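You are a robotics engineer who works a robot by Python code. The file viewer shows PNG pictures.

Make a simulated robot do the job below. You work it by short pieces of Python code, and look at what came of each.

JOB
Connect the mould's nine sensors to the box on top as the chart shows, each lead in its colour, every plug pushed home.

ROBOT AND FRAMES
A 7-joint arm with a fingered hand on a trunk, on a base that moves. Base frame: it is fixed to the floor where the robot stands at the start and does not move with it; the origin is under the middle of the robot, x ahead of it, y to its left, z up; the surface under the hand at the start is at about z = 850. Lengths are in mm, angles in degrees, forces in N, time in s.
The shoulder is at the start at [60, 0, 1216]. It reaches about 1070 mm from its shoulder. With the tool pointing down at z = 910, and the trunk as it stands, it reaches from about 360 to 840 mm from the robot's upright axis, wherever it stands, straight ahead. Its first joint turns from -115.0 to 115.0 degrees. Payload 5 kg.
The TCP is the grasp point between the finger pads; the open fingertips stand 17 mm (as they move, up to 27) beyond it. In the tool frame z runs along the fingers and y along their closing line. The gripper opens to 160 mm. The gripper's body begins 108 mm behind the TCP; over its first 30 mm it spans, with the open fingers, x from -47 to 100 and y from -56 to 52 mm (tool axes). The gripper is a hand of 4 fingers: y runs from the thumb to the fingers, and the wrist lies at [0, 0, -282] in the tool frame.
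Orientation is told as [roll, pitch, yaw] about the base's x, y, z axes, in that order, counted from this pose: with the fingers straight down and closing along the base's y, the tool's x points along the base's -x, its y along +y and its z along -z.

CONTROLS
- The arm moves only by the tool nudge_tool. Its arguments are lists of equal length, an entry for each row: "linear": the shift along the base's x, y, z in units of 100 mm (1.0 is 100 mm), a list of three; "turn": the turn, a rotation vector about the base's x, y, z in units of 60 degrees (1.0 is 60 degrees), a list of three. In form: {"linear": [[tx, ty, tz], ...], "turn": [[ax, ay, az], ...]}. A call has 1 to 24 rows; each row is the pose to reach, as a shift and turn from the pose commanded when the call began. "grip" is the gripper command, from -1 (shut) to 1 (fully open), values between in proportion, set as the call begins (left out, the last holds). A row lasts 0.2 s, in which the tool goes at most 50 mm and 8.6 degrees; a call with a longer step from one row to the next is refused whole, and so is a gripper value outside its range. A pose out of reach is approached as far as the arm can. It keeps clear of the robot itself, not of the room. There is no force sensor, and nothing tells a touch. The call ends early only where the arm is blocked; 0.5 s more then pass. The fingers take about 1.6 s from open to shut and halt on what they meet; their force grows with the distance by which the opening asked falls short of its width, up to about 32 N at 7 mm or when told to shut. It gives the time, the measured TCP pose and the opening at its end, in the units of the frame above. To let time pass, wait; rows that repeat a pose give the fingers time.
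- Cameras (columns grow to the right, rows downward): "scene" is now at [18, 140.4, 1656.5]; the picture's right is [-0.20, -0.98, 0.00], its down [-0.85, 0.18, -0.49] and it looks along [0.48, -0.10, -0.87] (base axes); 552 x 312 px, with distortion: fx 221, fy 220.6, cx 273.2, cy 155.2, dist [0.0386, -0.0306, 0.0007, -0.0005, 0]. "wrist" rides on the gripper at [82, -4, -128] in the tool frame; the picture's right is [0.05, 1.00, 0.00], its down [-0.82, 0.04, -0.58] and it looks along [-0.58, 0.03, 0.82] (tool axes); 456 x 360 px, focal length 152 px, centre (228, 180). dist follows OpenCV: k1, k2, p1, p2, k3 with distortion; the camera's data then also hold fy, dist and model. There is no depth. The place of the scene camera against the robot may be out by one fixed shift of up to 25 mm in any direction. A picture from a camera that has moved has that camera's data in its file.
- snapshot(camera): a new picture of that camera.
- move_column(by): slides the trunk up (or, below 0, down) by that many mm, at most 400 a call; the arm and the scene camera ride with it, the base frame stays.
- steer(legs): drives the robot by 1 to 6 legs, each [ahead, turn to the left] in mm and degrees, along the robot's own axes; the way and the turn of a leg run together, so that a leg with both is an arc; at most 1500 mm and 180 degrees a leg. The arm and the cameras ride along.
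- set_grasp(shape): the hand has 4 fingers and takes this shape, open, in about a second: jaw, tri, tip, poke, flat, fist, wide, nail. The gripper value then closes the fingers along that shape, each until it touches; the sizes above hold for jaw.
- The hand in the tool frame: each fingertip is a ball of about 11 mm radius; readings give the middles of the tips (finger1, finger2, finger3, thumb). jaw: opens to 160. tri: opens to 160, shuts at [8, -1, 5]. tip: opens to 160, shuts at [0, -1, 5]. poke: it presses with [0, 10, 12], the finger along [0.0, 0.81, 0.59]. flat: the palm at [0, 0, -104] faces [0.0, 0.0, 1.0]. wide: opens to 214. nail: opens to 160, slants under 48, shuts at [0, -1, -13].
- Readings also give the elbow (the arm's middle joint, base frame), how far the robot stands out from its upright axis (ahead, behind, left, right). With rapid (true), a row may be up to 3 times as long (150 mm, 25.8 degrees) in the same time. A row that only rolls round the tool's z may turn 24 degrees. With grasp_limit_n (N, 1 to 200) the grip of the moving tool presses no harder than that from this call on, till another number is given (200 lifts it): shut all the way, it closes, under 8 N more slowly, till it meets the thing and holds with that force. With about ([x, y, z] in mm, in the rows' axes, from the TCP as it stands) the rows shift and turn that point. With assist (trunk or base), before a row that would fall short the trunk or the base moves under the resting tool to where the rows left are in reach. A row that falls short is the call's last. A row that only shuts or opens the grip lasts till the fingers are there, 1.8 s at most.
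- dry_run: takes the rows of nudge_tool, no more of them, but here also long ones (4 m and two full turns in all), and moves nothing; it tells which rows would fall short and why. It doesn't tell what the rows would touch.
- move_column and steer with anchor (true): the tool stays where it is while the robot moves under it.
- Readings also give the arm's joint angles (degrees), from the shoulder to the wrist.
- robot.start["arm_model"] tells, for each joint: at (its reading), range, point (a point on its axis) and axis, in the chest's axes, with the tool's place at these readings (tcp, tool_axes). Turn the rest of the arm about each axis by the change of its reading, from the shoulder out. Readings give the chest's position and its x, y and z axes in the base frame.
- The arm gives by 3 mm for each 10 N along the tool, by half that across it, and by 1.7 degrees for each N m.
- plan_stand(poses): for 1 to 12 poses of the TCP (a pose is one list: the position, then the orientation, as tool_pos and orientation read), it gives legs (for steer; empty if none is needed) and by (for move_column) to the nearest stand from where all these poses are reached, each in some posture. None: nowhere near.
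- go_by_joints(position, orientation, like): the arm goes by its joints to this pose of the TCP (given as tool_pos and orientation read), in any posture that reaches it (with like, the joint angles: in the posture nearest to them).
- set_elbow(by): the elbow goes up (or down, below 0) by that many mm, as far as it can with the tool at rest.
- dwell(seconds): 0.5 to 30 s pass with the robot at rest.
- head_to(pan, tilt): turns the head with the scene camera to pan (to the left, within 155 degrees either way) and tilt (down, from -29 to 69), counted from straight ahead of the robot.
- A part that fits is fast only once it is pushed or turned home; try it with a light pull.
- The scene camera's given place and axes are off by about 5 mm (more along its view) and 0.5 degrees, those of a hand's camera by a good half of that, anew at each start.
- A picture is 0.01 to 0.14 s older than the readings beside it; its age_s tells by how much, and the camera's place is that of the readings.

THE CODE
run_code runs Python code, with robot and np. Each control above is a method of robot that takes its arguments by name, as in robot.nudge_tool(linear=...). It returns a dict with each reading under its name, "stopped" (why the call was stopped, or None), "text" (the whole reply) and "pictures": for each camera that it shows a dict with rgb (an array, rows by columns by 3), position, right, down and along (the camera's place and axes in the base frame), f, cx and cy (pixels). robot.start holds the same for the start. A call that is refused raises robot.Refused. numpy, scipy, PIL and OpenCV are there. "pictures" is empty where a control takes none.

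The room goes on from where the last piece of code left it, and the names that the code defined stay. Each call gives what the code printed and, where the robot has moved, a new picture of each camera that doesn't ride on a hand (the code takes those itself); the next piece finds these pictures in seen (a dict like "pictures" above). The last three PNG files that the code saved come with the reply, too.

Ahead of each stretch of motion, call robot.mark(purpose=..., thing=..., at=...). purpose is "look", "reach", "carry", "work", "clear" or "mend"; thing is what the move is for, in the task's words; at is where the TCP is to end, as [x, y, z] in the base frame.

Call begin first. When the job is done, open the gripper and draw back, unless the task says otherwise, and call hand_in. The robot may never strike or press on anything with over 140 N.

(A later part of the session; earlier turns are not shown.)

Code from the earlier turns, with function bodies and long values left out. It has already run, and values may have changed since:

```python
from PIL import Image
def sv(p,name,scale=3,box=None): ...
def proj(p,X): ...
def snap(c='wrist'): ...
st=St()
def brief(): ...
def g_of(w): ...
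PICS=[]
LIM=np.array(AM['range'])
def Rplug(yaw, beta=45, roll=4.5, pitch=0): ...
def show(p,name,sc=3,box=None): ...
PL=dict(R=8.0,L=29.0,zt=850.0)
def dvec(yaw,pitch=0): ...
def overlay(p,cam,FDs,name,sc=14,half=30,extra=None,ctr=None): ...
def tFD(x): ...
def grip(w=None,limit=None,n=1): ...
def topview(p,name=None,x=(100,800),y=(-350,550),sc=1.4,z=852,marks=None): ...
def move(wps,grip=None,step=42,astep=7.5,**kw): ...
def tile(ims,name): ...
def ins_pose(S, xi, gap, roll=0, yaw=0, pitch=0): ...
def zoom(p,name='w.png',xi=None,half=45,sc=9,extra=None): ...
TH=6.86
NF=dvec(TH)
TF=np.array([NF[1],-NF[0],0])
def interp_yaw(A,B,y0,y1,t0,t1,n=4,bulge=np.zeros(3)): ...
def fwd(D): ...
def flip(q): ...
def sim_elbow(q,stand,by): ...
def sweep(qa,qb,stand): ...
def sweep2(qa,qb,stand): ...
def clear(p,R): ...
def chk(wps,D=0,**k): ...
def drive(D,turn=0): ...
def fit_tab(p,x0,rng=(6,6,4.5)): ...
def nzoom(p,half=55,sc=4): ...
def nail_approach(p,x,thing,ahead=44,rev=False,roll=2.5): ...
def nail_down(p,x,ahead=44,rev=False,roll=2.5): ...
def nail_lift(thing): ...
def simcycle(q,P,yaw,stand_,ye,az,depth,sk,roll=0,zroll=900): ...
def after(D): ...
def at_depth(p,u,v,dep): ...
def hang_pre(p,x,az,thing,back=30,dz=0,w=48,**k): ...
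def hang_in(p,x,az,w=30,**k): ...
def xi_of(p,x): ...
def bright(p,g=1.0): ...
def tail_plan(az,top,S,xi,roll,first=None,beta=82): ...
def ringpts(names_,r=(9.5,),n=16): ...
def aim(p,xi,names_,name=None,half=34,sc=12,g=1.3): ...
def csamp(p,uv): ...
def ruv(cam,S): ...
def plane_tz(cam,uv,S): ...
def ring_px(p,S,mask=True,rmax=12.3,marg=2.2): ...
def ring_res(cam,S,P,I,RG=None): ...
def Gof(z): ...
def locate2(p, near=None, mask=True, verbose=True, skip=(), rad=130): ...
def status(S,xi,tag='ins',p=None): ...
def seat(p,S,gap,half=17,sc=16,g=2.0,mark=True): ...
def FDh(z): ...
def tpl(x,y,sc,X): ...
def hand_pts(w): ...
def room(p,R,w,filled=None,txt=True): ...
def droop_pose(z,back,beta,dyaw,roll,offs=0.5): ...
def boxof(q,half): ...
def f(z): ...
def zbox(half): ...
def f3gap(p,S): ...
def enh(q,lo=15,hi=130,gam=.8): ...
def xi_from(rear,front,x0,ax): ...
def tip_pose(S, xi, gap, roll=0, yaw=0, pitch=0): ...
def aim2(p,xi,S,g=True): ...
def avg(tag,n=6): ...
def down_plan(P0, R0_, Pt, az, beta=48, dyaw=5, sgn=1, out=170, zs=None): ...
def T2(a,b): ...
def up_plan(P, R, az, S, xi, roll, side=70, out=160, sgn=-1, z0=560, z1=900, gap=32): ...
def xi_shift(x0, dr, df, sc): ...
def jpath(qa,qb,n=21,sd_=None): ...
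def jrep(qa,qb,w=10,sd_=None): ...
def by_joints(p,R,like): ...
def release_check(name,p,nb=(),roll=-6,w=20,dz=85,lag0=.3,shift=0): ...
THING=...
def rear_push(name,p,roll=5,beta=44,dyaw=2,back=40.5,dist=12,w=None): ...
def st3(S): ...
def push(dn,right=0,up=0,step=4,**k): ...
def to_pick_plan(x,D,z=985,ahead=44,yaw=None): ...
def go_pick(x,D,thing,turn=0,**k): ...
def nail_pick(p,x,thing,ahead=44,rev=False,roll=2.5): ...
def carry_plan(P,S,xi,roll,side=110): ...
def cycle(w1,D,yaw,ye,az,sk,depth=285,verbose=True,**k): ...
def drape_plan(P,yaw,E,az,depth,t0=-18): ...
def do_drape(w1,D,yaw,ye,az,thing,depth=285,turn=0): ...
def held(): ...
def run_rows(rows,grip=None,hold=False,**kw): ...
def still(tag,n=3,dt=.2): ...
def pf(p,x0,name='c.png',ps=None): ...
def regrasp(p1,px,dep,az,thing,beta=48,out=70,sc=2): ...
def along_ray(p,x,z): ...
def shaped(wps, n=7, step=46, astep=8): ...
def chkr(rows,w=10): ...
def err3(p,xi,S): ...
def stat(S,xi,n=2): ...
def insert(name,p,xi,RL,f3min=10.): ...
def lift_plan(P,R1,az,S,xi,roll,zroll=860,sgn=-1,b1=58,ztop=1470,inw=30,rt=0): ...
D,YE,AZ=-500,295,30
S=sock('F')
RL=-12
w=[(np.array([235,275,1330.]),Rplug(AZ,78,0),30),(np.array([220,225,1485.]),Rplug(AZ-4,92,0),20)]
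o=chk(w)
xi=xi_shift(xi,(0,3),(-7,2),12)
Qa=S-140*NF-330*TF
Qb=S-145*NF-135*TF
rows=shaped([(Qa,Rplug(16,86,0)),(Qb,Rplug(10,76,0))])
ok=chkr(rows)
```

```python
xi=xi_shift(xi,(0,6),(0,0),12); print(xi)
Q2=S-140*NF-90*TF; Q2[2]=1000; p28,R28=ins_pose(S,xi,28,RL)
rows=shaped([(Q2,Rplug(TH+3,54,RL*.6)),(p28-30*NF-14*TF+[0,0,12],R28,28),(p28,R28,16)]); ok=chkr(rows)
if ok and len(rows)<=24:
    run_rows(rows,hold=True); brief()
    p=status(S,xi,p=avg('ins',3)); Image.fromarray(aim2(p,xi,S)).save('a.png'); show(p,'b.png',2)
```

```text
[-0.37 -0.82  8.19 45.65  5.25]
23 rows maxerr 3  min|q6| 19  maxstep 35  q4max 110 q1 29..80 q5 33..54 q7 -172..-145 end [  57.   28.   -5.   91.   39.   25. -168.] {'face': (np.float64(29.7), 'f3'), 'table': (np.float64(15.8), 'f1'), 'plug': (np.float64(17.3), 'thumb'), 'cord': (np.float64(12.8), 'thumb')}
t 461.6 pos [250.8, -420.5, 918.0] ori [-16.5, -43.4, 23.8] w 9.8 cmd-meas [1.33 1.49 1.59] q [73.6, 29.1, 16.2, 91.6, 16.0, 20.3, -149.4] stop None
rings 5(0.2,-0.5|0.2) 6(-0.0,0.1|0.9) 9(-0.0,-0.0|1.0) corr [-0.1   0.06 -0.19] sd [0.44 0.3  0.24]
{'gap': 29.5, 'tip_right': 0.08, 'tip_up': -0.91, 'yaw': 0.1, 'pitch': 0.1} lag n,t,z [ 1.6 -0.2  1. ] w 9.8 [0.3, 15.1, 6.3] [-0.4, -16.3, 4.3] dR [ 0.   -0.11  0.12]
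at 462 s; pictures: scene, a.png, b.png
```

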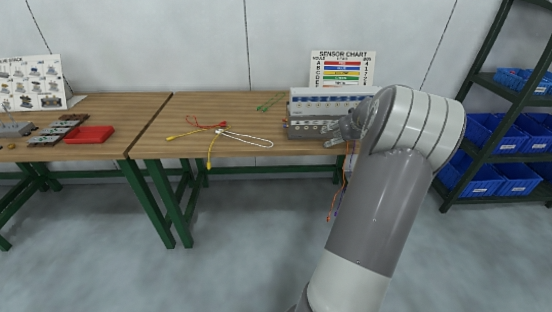

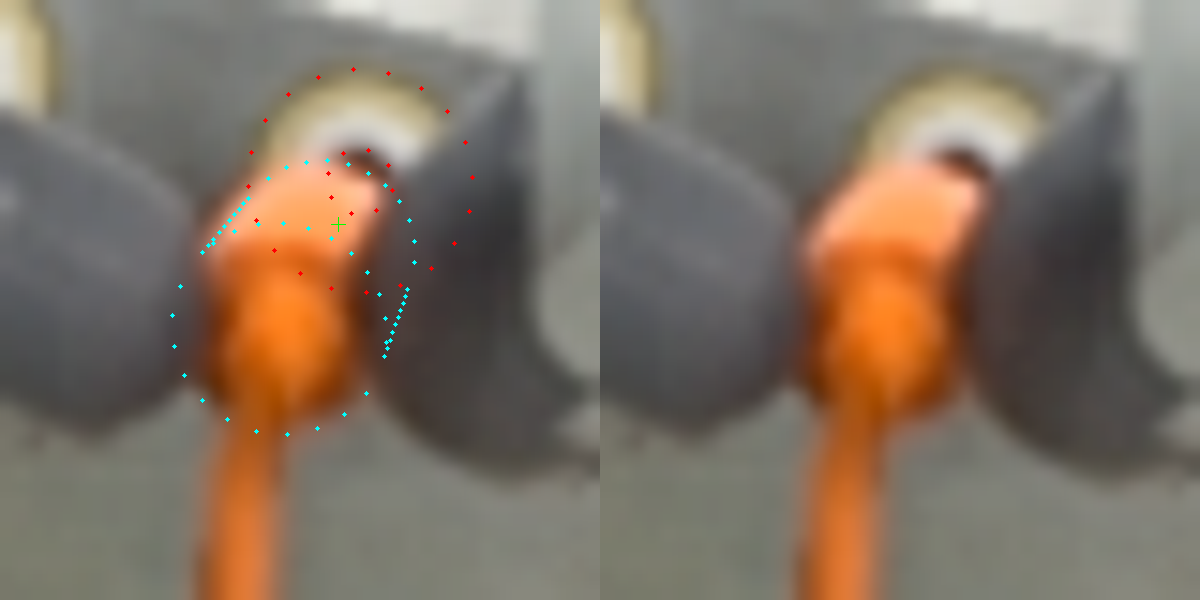

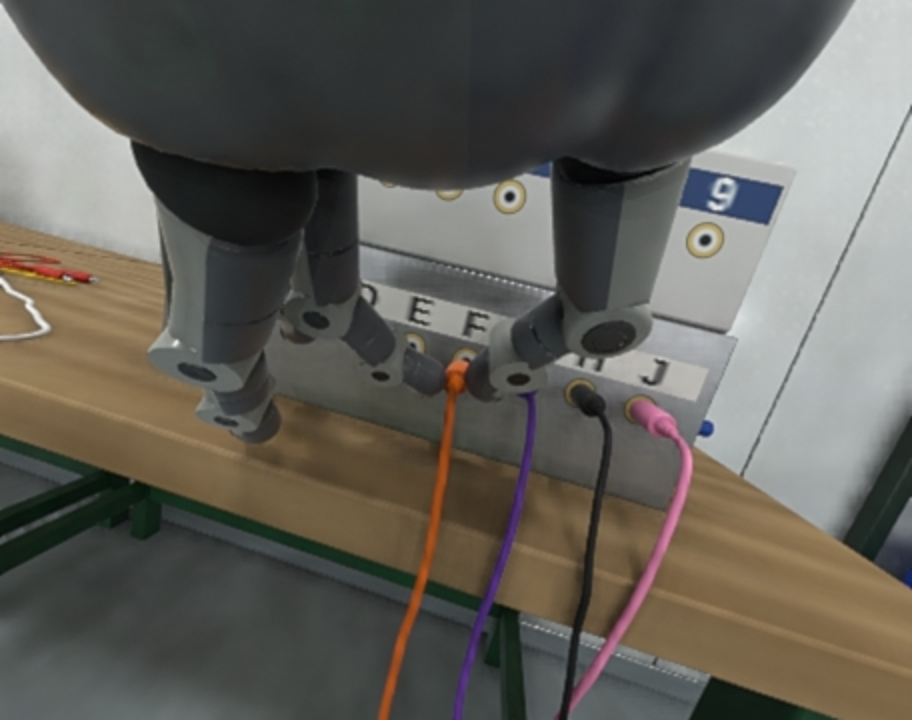

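```python
print(THING)
p=insert('F',p,xi,RL)
```

```text
{'A': 'red lead', '4': 'red lead', 'B': 'blue lead', '1': 'blue lead', 'C': 'yellow lead', '7': 'yellow lead', 'D': 'green lead', '2': 'green lead', 'E': 'white lead', '9': 'white lead', 'F': 'orange lead', '3': 'orange lead', 'G': 'purple lead', '5': 'purple lead', 'H': 'black lead', '8': 'black lead', 'J': 'pink lead', '6': 'pink lead'}
gap 14.6 tip [0.2 0.4] lag 1.1 -0.2 0.3 f3 25.1 yaw -0.2 pitch -0.3 [0.3, 15.1, 6.3] [-0.4, -16.3, 4.3]
gap 7.0 tip [0.5 1.6] lag 3.1 -0.9 -0.9 f3 17.2 yaw -0.3 pitch -0.3 [0.3, 15.1, 6.3] [0.4, -14.8, 3.6]
gap 2.0 tip [0.2 1.3] lag 7.1 -2.6 -1.6 f3 13.8 yaw 0.6 pitch -0.4 [0.3, 15.1, 6.3] [0.4, -14.8, 3.6]
gap 1.6 tip [0.4 1.2] lag 10.7 -3.3 -2.3 f3 13.2 yaw 0.5 pitch -0.5 [0.3, 15.1, 6.3] [0.4, -14.8, 3.6]
at 468 s; pictures: scene, a.png
```

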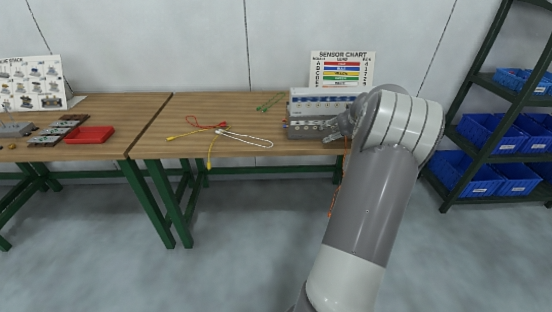

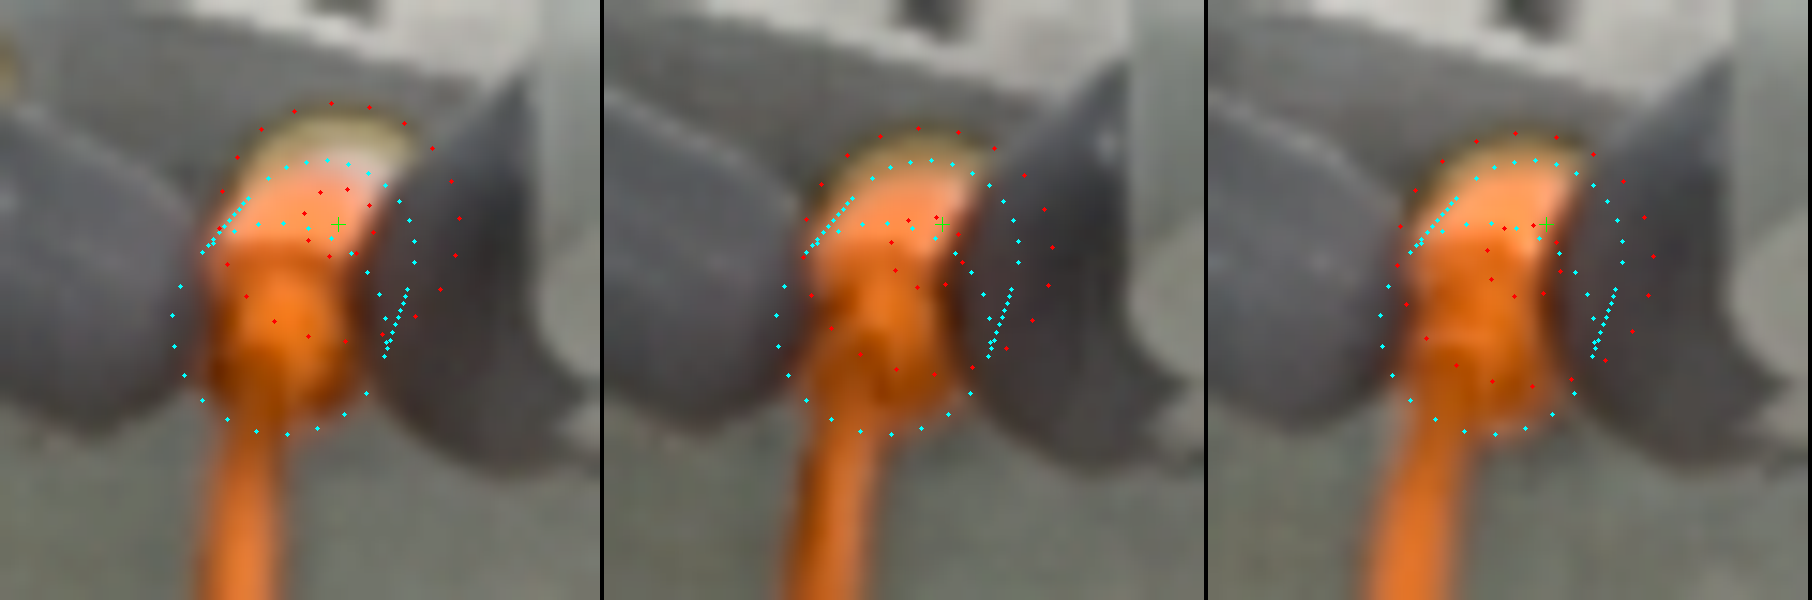

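```python
p=release_check('F',p,('G',),lag0=.6)
```

```text
eased lag [ 1.6 -0.6 -2. ] moved back 1.0
t 471.3 pos [254.0, -418.3, 1004.1] ori [-8.5, -43.6, 16.9] w 20.0 cmd-meas [ 3.16 -0.16 -0.35] q [71.3, 26.5, 12.4, 81.3, 10.3, 38.3, -145.3] stop None
rings 5(0.0,0.0|0.9) 6(0.0,-0.0|1.0) 9(-0.0,0.0|1.0) A(-0.1,-0.0|0.7) C(0.0,0.0|1.0) D(0.0,0.0|1.0) E(-0.0,-0.0|1.0) corr [-0.24  0.89 -0.16] sd [0.21 0.13 0.15]
F gap,right,up,yaw,pitch [-1.02 -0.01  0.02  0.17  0.02] rms 5.1
G gap,right,up,yaw,pitch [ 1.22 -0.05 -0.03 -0.32 -0.31] rms 5.3
at 471 s; pictures: scene, a.png, b.png
```

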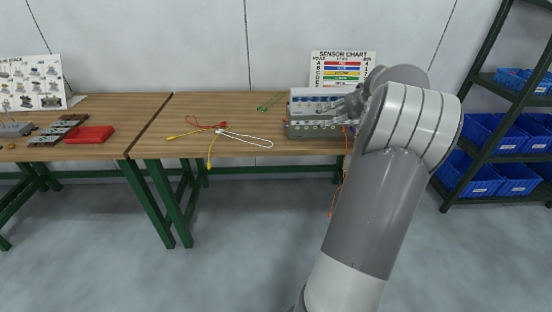

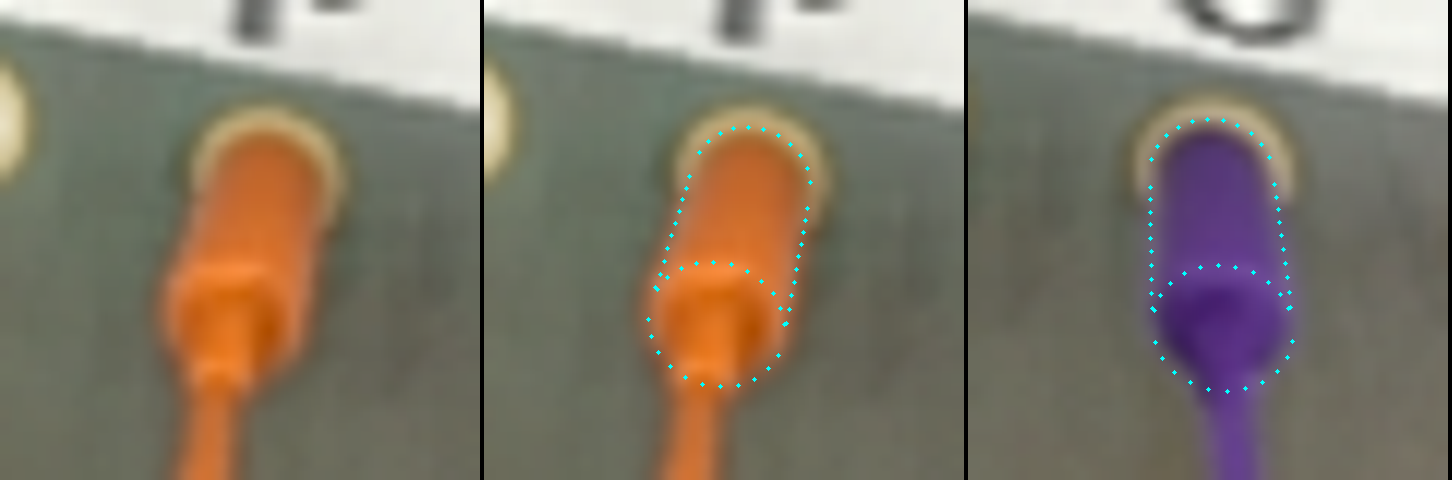

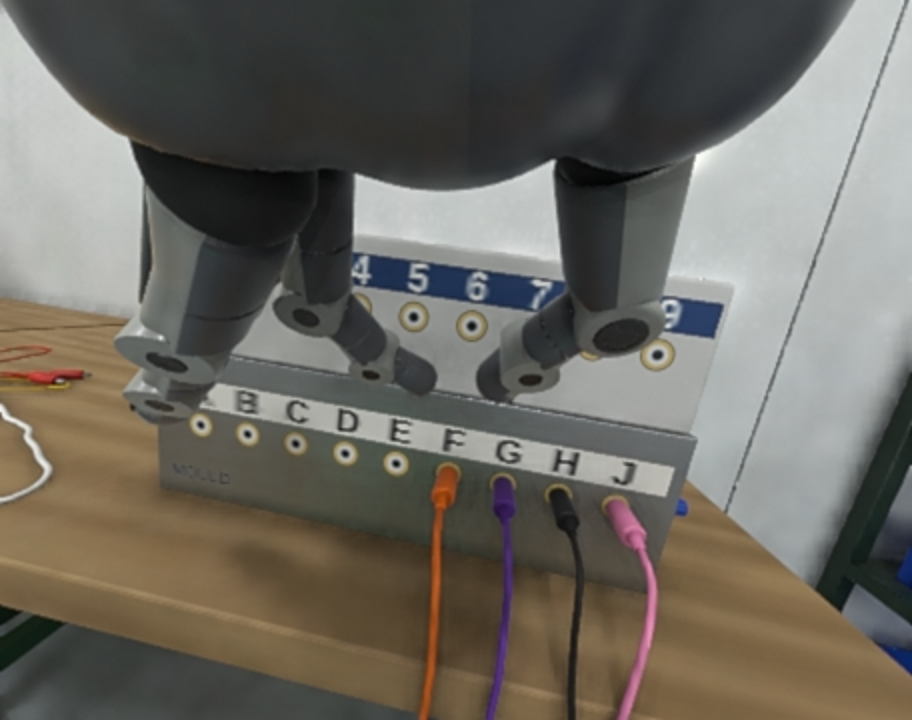

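```python
s=snap('scene'); topview(s,'b.png',x=(100,600),y=(-200,450),sc=1.6)
for D in (480,500,520):
    w=to_pick_plan((305,150,80),D,z=965,ahead=30); print(D,w[-1][0]); chk(w,D=D)
```

```text
480 [ -39.04 -149.74  965.  ]
41 rows maxerr 0  min|q6| 42  maxstep 13  q4max 102 q1 -18..67 q5 -44..6 q7 -136..167 end [-18.  12. -57. 102. -15.  86. 167.] clear mould 28 table 98
500 [ -53.59 -163.46  965.  ]
41 rows maxerr 0  min|q6| 42  maxstep 13  q4max 105 q1 -17..67 q5 -44..6 q7 -136..169 end [-17.   7. -55. 105. -18.  85. 169.] clear mould 28 table 98
520 [ -68.14 -177.18  965.  ]
43 rows maxerr 0  min|q6| 42  maxstep 12  q4max 107 q1 -14..67 q5 -44..6 q7 -136..172 end [-14.   3. -51. 107. -22.  84. 172.] clear mould 28 table 98
at 471 s; pictures: b.png
```

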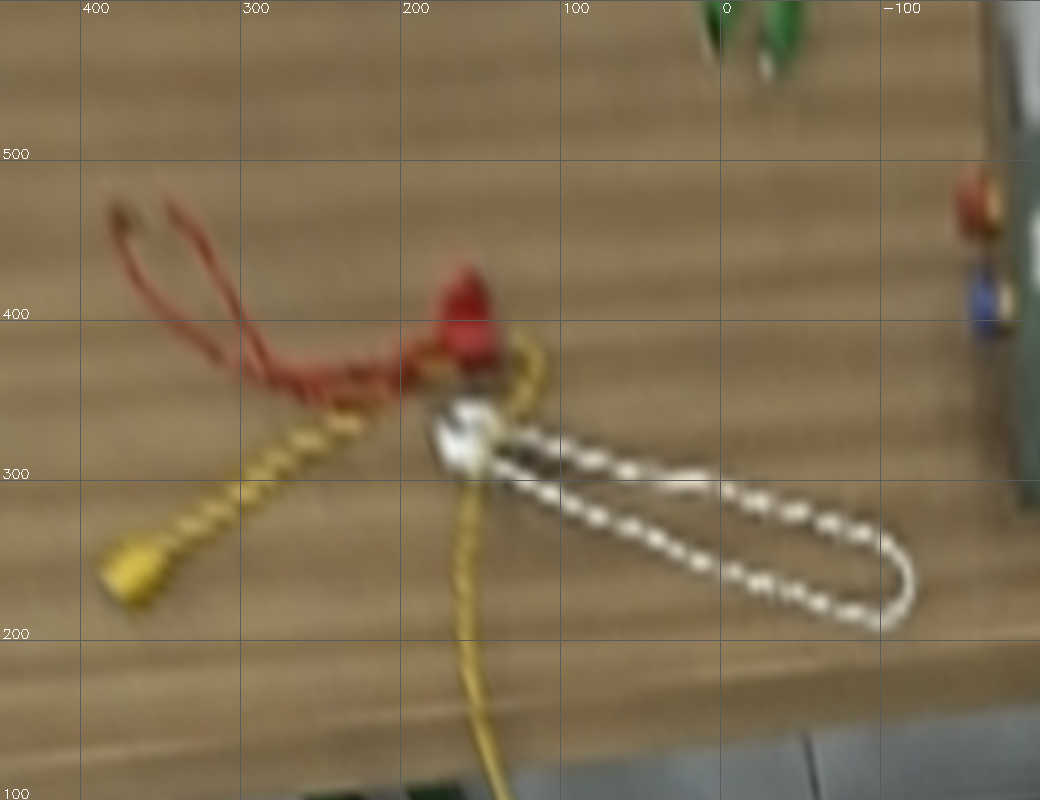

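```python
T=np.array([310,150,857.])
for i,q in list(enumerate(PICS))[140:]:
    c=q['cam']; dep=(T-c['position'])@c['along']; uv=proj(c,T)[0]
    if dep>0 and 0<uv[0]<456 and 0<uv[1]<360: print(i,q['tag'],c['position'].round(0),round(dep),uv.round(0))
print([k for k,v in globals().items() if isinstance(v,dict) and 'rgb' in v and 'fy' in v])
```

```text
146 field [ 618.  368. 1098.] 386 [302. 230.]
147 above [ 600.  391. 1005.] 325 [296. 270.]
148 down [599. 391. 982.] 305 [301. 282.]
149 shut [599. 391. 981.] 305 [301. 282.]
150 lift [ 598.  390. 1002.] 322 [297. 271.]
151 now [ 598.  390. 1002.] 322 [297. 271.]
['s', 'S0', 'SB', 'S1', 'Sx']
at 471 s; pictures: none, as the robot has not moved
```

```python
print([(i,q['tag']) for i,q in list(enumerate(PICS))[128:]])
q=PICS[146]; topview(q,'a.png',x=(180,450),y=(20,330),sc=3.4,z=857)
q=PICS[162]; print(q['tag']); c=q['cam']; print(proj(c,T)); 
topview(PICS[162],'b.png',x=(180,450),y=(20,330),sc=3.4,z=857)
```

```text
[(128, 'drape'), (129, 'hang'), (130, 'hang'), (131, 'pre'), (132, 'pre'), (133, 'in'), (134, 'shut'), (135, 'up'), (136, 'top'), (137, 'pre'), (138, 'ins'), (139, 'ins'), (140, 'ins'), (141, 'ins'), (142, 'ins'), (143, 'ins'), (144, 'eased'), (145, 'checkG'), (146, 'field'), (147, 'above'), (148, 'down'), (149, 'shut'), (150, 'lift'), (151, 'now'), (152, 'drape'), (153, 'hang'), (154, 'hang'), (155, 'hang'), (156, 'hang'), (157, 'pre'), (158, 'pre'), (159, 'pre2'), (160, 'pre3'), (161, 'held'), (162, 'lift'), (163, 'top'), (164, 'top'), (165, 'ins'), (166, 'ins'), (167, 'ins'), (168, 'ins'), (169, 'ins'), (170, 'eased'), (171, 'checkF')]
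lift
[[ 91.62 -17.98]]
at 471 s; pictures: a.png, b.png
```

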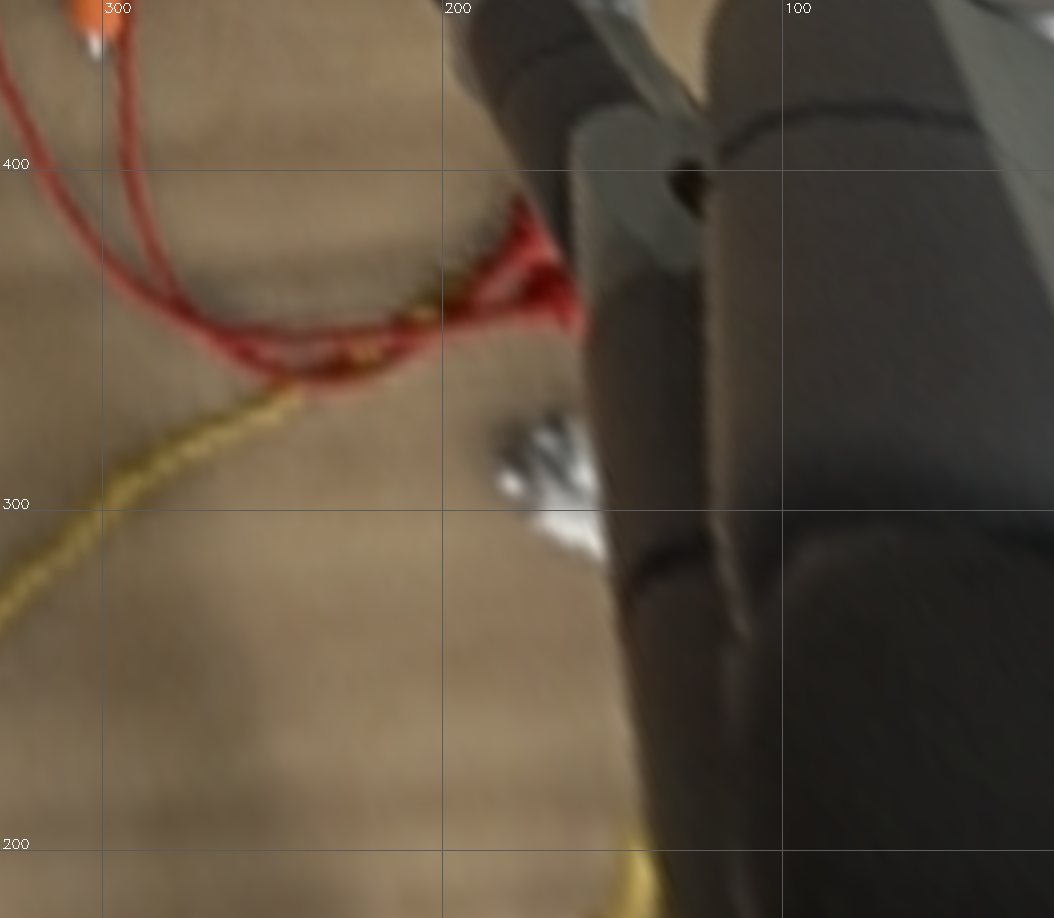

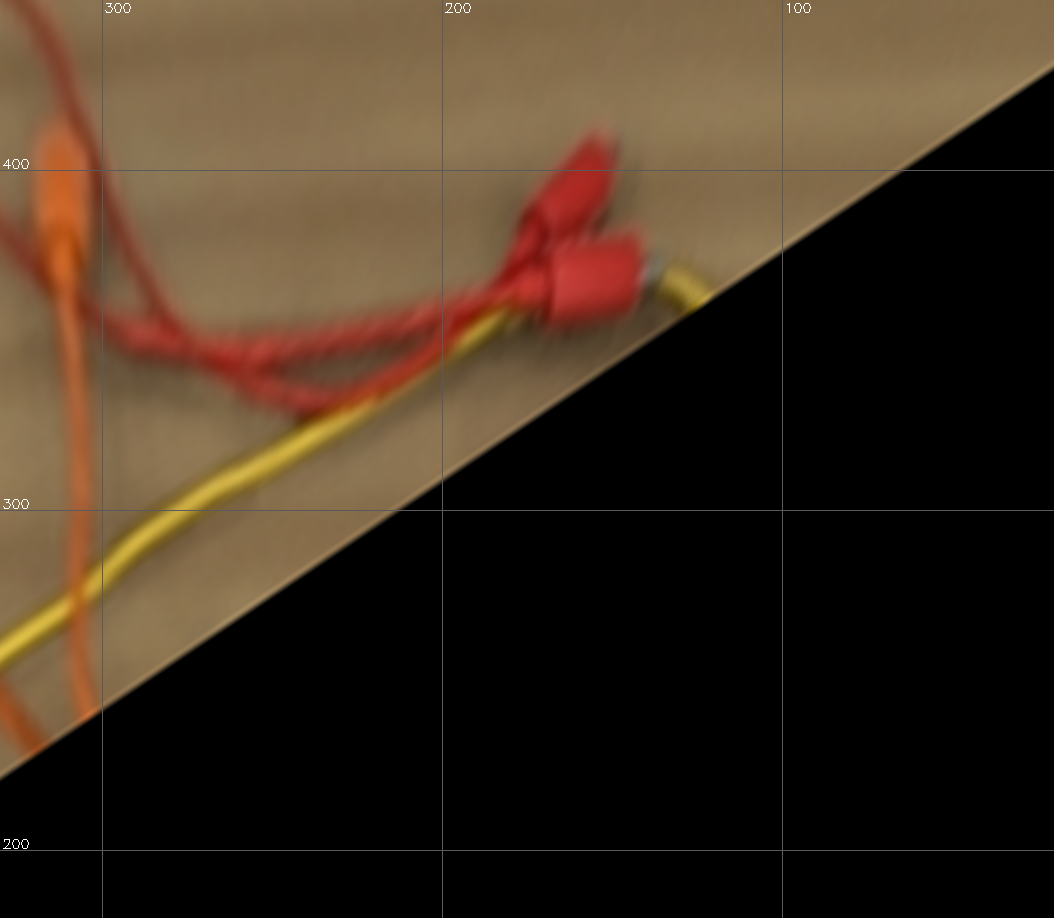

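```python
print(LIM)
D=480; w=to_pick_plan((300,165,70),D,z=945,ahead=0,yaw=250); print(w[-1][0]); o=chk(w,D=D)
if max(e[1] for e in o)<4:
    robot.mark(purpose='reach',thing='white plug',at=[300,165,945])
    move(w,step=46,astep=8,grip=g_of(3))
    if not st.bad:
        drive(D); brief(); p=avg('field',3); show(p,'a.png',2); topview(p,'b.png',x=(150,450),y=(30,380),sc=3,z=857)
```

```text
[[-112.  112.]
 [ -18.  155.]
 [-147.  147.]
 [   2.  147.]
 [-164.  164.]
 [-164.  164.]
 [-172.  172.]]
[ -49.25 -164.28  945.  ]
19 rows maxerr 0  min|q6| 42  maxstep 13  q4max 106 q1 24..67 q5 -35..6 q7 -136..6 end [ 24.   6. -10. 106. -22.  81.   6.] clear mould 47 table 78
drive None [-195.6, 48.0, 954.5] 43.6 [298.3, 168.1, 944.3] w 0.0
t 478.6 pos [298.3, 168.1, 944.3] ori [-0.3, 0.2, -109.6] w 0.0 cmd-meas [0. 0. 0.] q [23.9, 5.8, -10.7, 106.2, -21.5, 80.6, 5.1] stop None
at 479 s; pictures: scene, a.png, b.png
```

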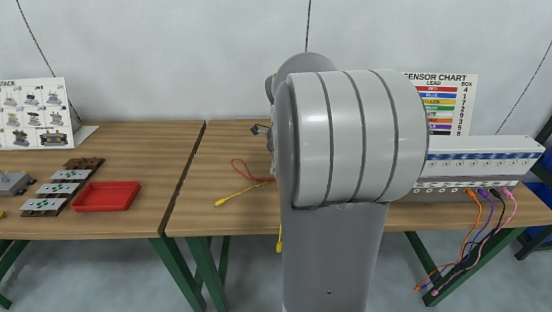

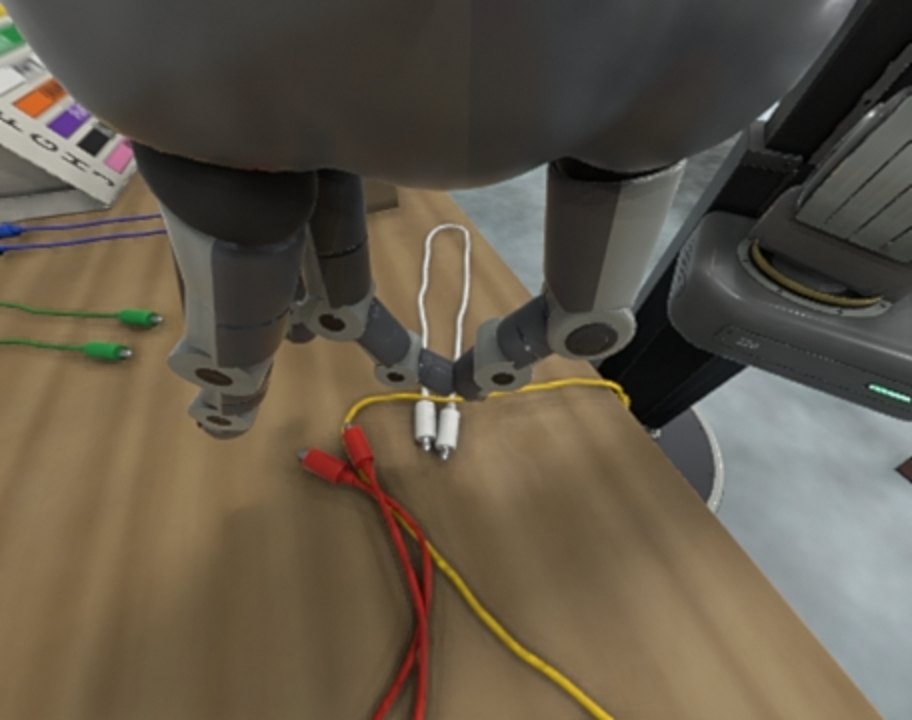

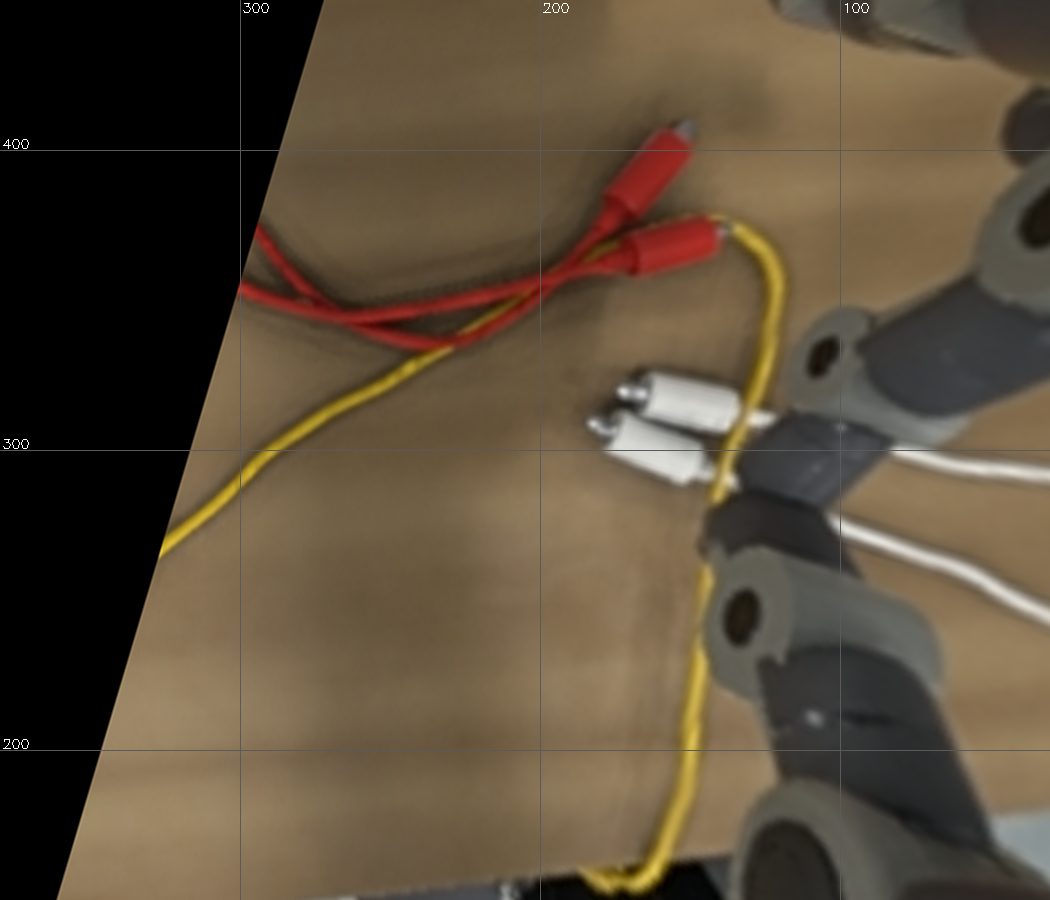

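```python
print(st.r['fingertips'])
xw=fit_tab(p,(300,161,68),(2,2,4.5)); xt=fit_tab(p,(316,150,80),(2,2,4.5)); print(xw,xt)
overlay(p,p['cam'],[tFD(xw),tFD(xt)],'a.png',sc=14,half=28)
```

```text
[[30.1, 104.2, -0.6], [0.0, 7.3, 5.8], [-29.6, 95.0, 5.1], [0.1, -9.2, 3.4]]
[301.09 163.38  68.23] [316.2  152.22  78.35]
at 479 s; pictures: a.png
```

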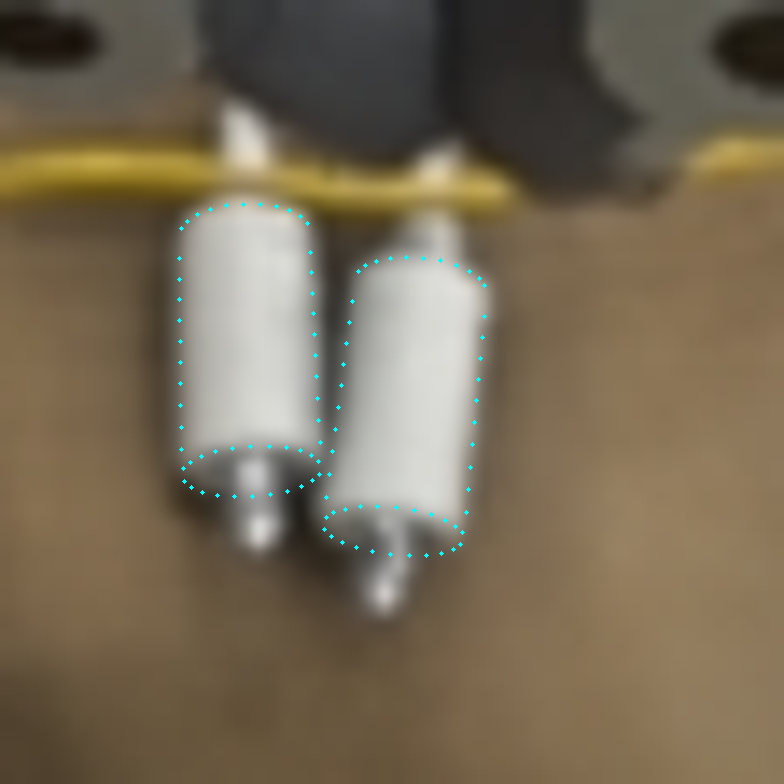

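```python
def vpose(c,head,roll=15,press=0):
    R=Rplug(head+180,0,roll); a=np.array([0,7.3,5.8]); b=np.array([0,-9.2,3.4]); M=(a+b)/2; u=(a-b)/np.linalg.norm(a-b); n=np.array([0,-u[2],u[1]])
    Ct=M+n*16.5
    return np.array([c[0],c[1],PL['zt']+7.5-press])-R@Ct,R
gp,gR=vpose(xw,xw[2]); print(gp,PL); off=st.cp-p['meas']; print(off)
robot.mark(purpose='reach',thing='white plug',at=list(gp))
move([(gp+off+[0,0,14],gR,24)]); q=avg('above',2); xw2=fit_tab(q,xw,(1.5,1.5,3)); print(xw2,st.cp-q['meas'],q['tips'])
gp,gR=vpose((xw+xw2)/2,xw[2],press=1.8); off=st.cp-q['meas']
move([(gp+off,gR,6)]); q2=avg('press',2); brief(); print(q2['meas']-gp,q2['tips'])
tile([overlay(a,a['cam'],[tFD(xw)],None,sc=8,half=38) for a in (q,q2)],'a.png')
```

```text
[299.05 164.19 878.18] {'R': 7.4, 'L': 28, 'zt': 849.6}
[ 0.96 -0.   -0.46]
[302.24 162.67  68.2 ] [1.37 1.27 1.43] [[30.1, 104.2, -0.6], [0.0, 7.3, 5.8], [-29.6, 95.0, 5.1], [0.1, -9.2, 3.4]]
t 480.7 pos [300.0, 164.9, 879.1] ori [15.0, 0.0, -112.0] w 0.0 cmd-meas [ 0.99  0.21 -1.3 ] q [20.0, 1.9, -8.9, 122.6, -26.0, 51.5, 31.3] stop None
[-0.27  1.43  1.95] [[30.1, 104.2, -0.6], [-0.4, 7.6, 5.4], [-29.6, 95.0, 5.1], [0.1, -9.2, 3.4]]
at 481 s; pictures: scene, a.png
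```

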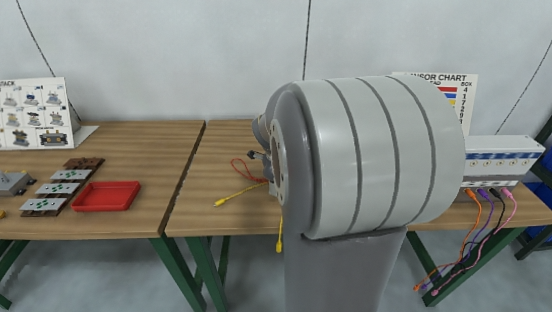

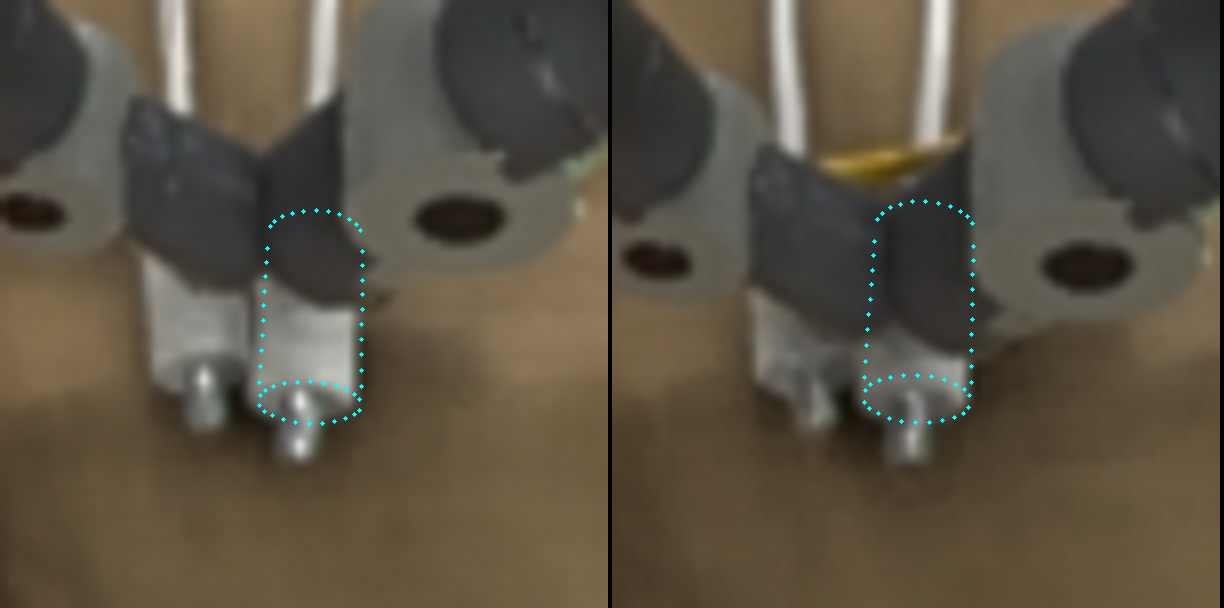

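```python
c0=(xw+xw2)[:2]/2; base=st.cp-vpose(c0,xw[2])[0]
def vway(c,h): a,R=vpose(c,h); return (a+base,R)
robot.mark(purpose='work',thing='white plug',at=list(vpose((236,258),120)[0]))
move([vway((304.5,175),72),vway((305,188),82)],step=8,astep=5); q3=avg('slide',2); brief(); print(q3['tips'])
overlay(q3,q3['cam'],[tFD([305,188,80])],'a.png',sc=7,half=60)
```

```text
t 482.0 pos [302.9, 188.8, 876.6] ori [15.0, -0.1, -97.8] w 0.0 cmd-meas [1.29 0.78 1.2 ] q [19.8, 2.0, -7.9, 122.7, -21.5, 48.8, 16.7] stop None
[[30.0, 116.9, -7.6], [-0.4, 7.6, 5.4], [-30.1, 119.1, -9.6], [0.2, -10.0, 4.3]]
at 482 s; pictures: scene, a.png
```

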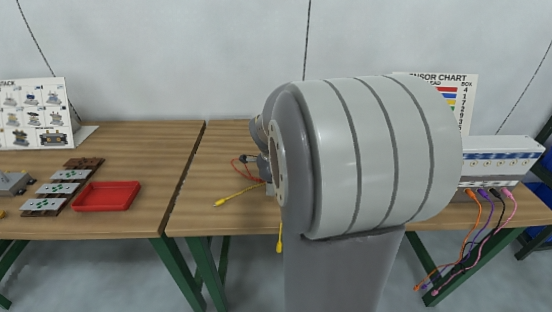

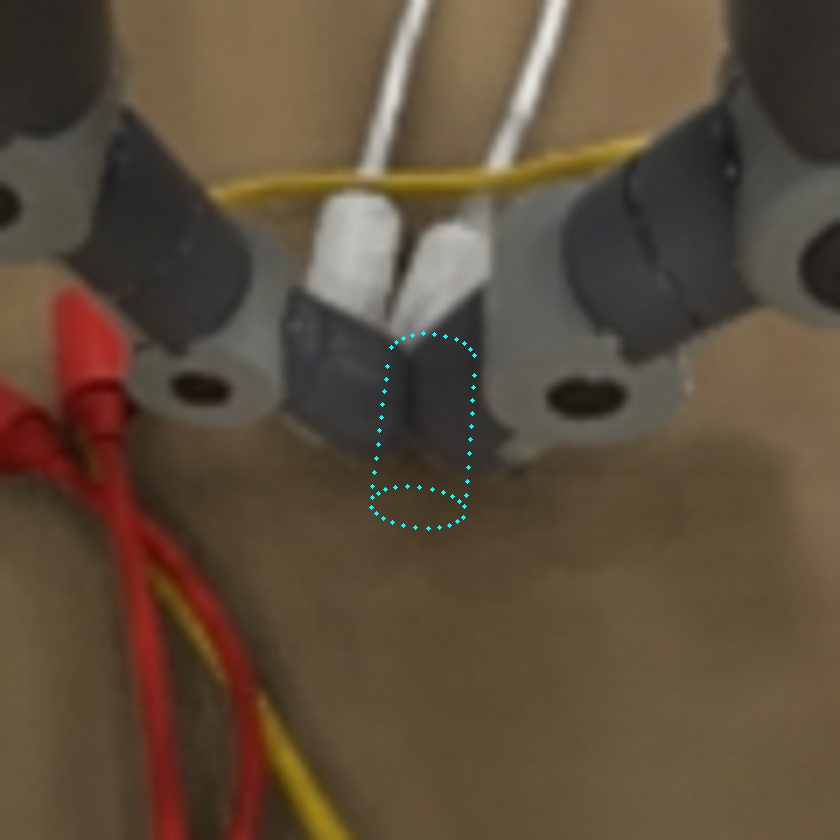

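```python
def tpose(c,head,axial=0,lat=0,dz=0,roll=4):
    R=Rplug(head+180,0,roll); d=dvec(head); l=dvec(head-90)
    P=np.array([c[0],c[1],0.])+d*axial+l*lat-R@np.array([0,-1,4.5]); P[2]=PL['zt']+17.4+dz
    return P,R
xw=np.array([301.6,163.0,68.2]); off=np.array([1.2,.6,1.2])
robot.mark(purpose='mend',thing='white plug',at=list(tpose(xw,68.2,2,-2)[0]))
a,R=tpose(xw,70,40,-2,10); b,_=tpose(xw,70,40,-2,.8)
move([(a+off,R,7),(b+off,R,5)],grip=g_of(20)); q=avg('front',2); brief(); print(q['tips'])
xw2=fit_tab(q,xw,(3,3,4)); xt2=fit_tab(q,xt,(3,3,4)); print(xw2,xt2)
overlay(q,q['cam'],[tFD(xw2),tFD(xt2)],'a.png',sc=8,half=50)
```

```text
t 483.7 pos [314.1, 201.6, 870.3] ori [3.9, 0.0, -110.1] w 21.3 cmd-meas [ 1.14  0.04 -1.3 ] q [20.9, 10.8, -8.7, 111.6, -18.1, 63.9, 17.4] stop None
[[29.7, 124.7, -14.6], [0.3, 20.0, 5.7], [-29.8, 124.9, -15.2], [0.3, -21.1, 3.3]]
[301.2  165.83  66.33] [316.69 152.71  78.37]
at 484 s; pictures: scene, a.png
```

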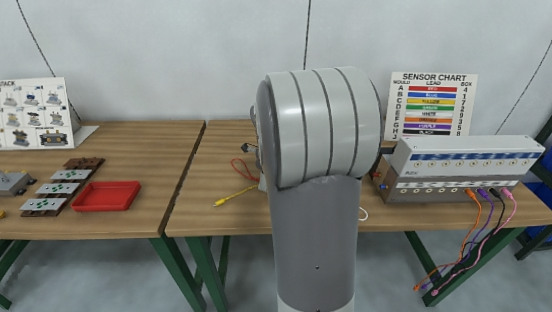

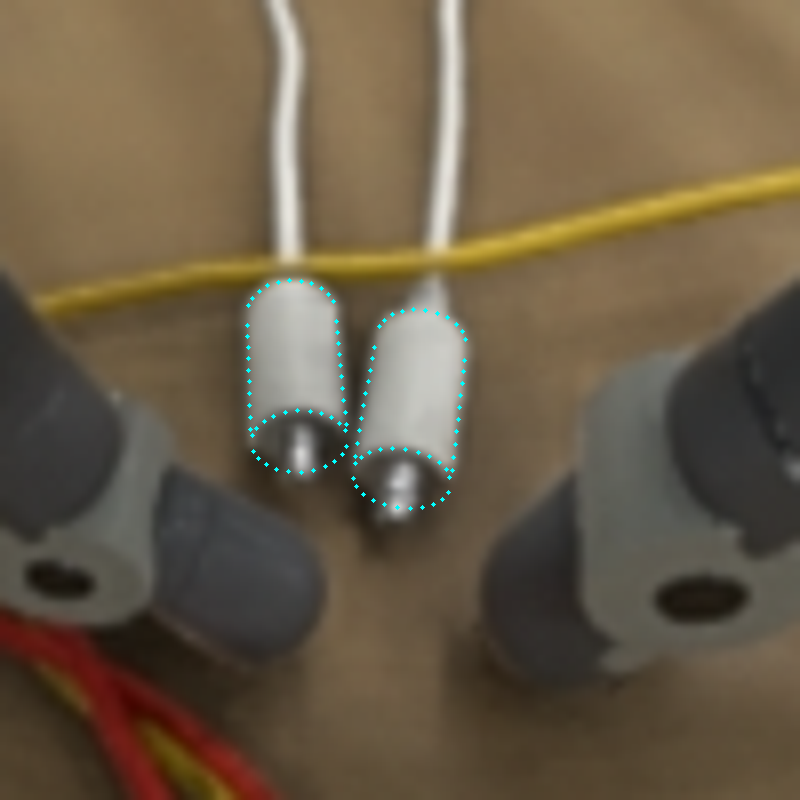

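```python
xw=xw2; b,R=tpose(xw,68,33,-1.5,.5); c,_=tpose(xw,68,2,-1.5,.5); off=st.cp-q['meas']; off[2]=-.5; print(b,c,off)
move([(b+off,R,6),(c+off,R,7)]); q=avg('beside',2); brief(); print(q['tips'])
overlay(q,q['cam'],[tFD(xw)],'a.png',sc=8,half=50)
```

```text
[312.8  196.73 867.5 ] [301.19 167.99 867.5 ] [ 1.84  0.15 -0.5 ]
t 485.4 pos [303.0, 169.4, 871.2] ori [3.9, 0.2, -112.2] w 19.3 cmd-meas [ 0.03 -1.26 -4.2 ] q [22.9, 8.4, -10.4, 114.6, -17.6, 63.0, 15.9] stop None
[[29.7, 124.7, -14.6], [0.3, 20.0, 5.7], [-29.8, 124.9, -15.2], [0.3, -21.1, 3.3]]
at 486 s; pictures: scene, a.png
```

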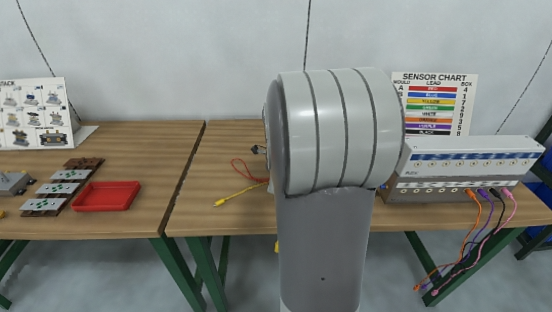

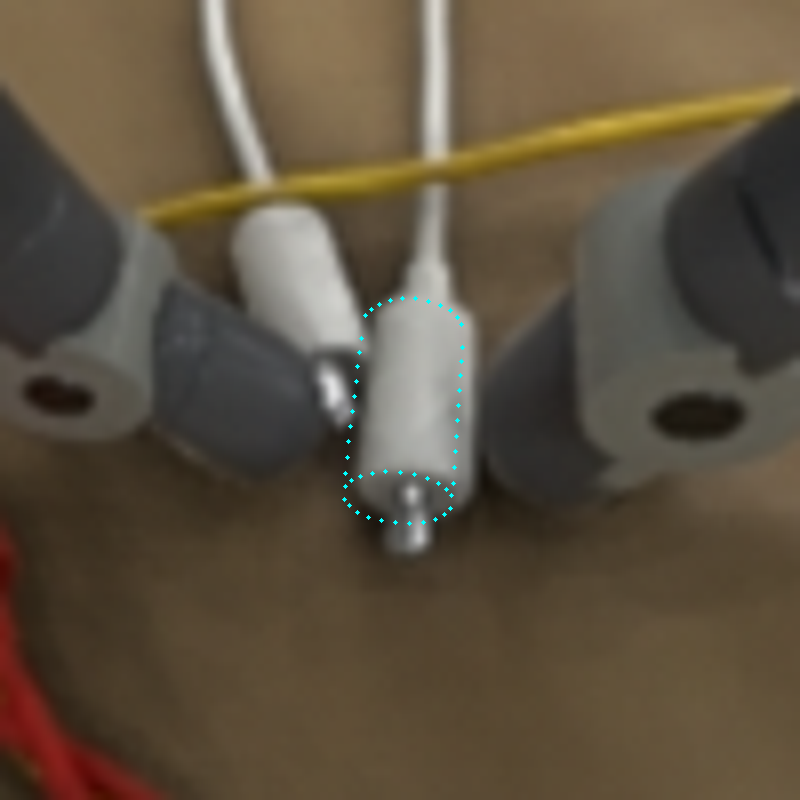

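```python
xw=fit_tab(q,xw+[-2,.5,2],(2,2,4)); print(xw)
off=np.array([.8,0,-.8]); a,R=tpose(xw,70,16,0,-.5); b,_=tpose(xw,70,9.5,0,-1.8); print(a,b)
move([(a+off,R,5),(b+off,R,4)]); q=avg('beside',2); brief(); print(q['tips'])
xw2=fit_tab(q,xw,(2,2,4)); print(xw2,(q['meas']-np.r_[xw2[:2],0])@dvec(xw2[2]))
overlay(q,q['cam'],[tFD(xw2)],'a.png',sc=10,half=40)
```

```text
[299.13 166.17  66.71]
[305.24 180.97 866.5 ] [303.02 174.87 865.2 ]
t 487.1 pos [305.5, 178.6, 869.0] ori [3.9, 0.3, -110.1] w 20.9 cmd-meas [-1.68 -3.73 -4.6 ] q [22.5, 8.7, -9.9, 114.3, -17.2, 62.8, 14.7] stop None
[[29.7, 124.7, -14.6], [0.3, 20.0, 5.7], [-29.8, 124.9, -15.2], [0.3, -21.1, 3.3]]
[300.6  165.97  66.28] 12.902520798056385
at 487 s; pictures: scene, a.png
```

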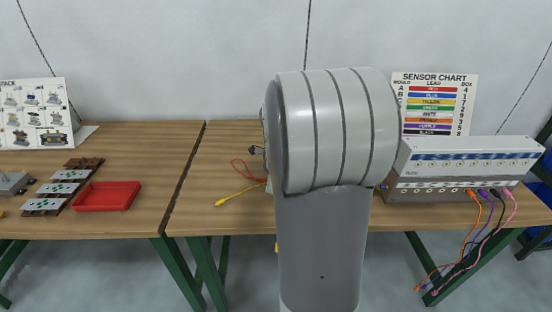

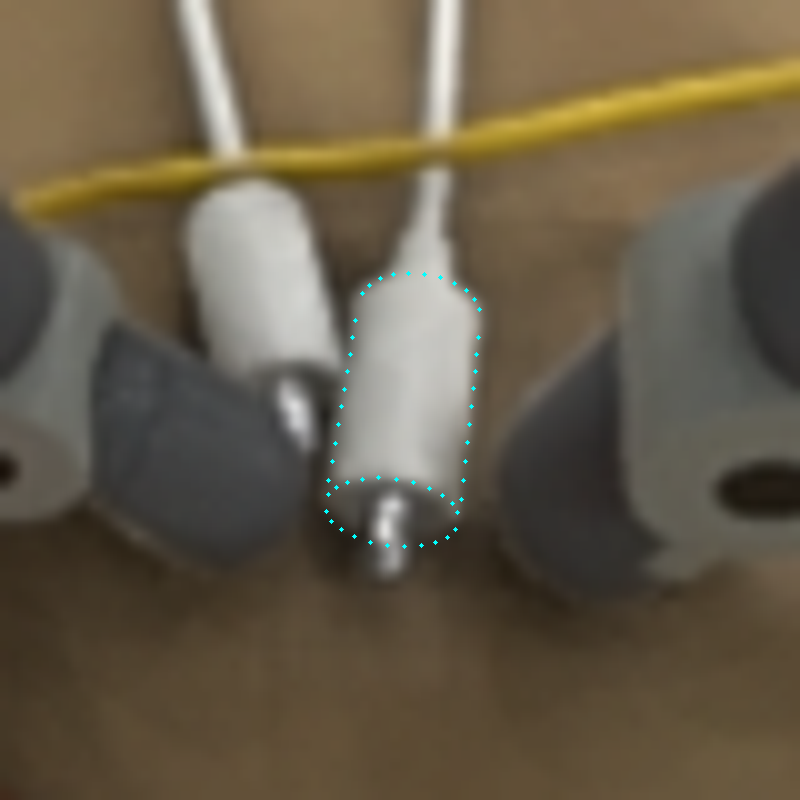

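```python
xw=xw2; b,R=tpose(xw,68,8.5,0,1.2,roll=1.5); print(b)
move([(b+[.3,-.3,-.9],R,3)]); grip(limit=6); q=avg('pinch',2); brief(); print(q['tips'])
c0=st.cp.copy()
robot.mark(purpose='work',thing='white plug',at=[232,266,868])
def dway(dxy,h): return (c0+[dxy[0],dxy[1],0],Rplug(h+180,0,1.5))
move([dway((4,13),71),dway((4,26),80)],step=8,astep=5); q3=avg('slide',2); brief(); print(q3['tips'])
tile([zoom(a,None,half=40,sc=7) for a in (q,q3)],'a.png')
```

```text
[304.6  173.52 868.2 ]
t 489.4 pos [305.1, 173.8, 869.2] ori [1.3, 0.2, -112.1] w 12.2 cmd-meas [-0.2  -0.58 -1.9 ] q [23.4, 10.1, -10.3, 112.5, -16.6, 66.0, 13.4] stop None
[[30.6, 114.7, -6.9], [0.3, 13.0, 4.9], [-30.3, 113.7, -5.7], [0.3, -18.6, 3.7]]
t 490.6 pos [310.1, 199.4, 870.0] ori [1.4, 0.0, -100.0] w 11.7 cmd-meas [-1.2  -0.18 -2.7 ] q [22.8, 11.4, -8.0, 110.8, -16.8, 66.4, 4.1] stop None
[[29.8, 110.5, -3.4], [0.3, 13.0, 4.9], [-30.5, 105.3, -0.6], [-0.1, -16.3, 4.5]]
at 491 s; pictures: scene, a.png
```

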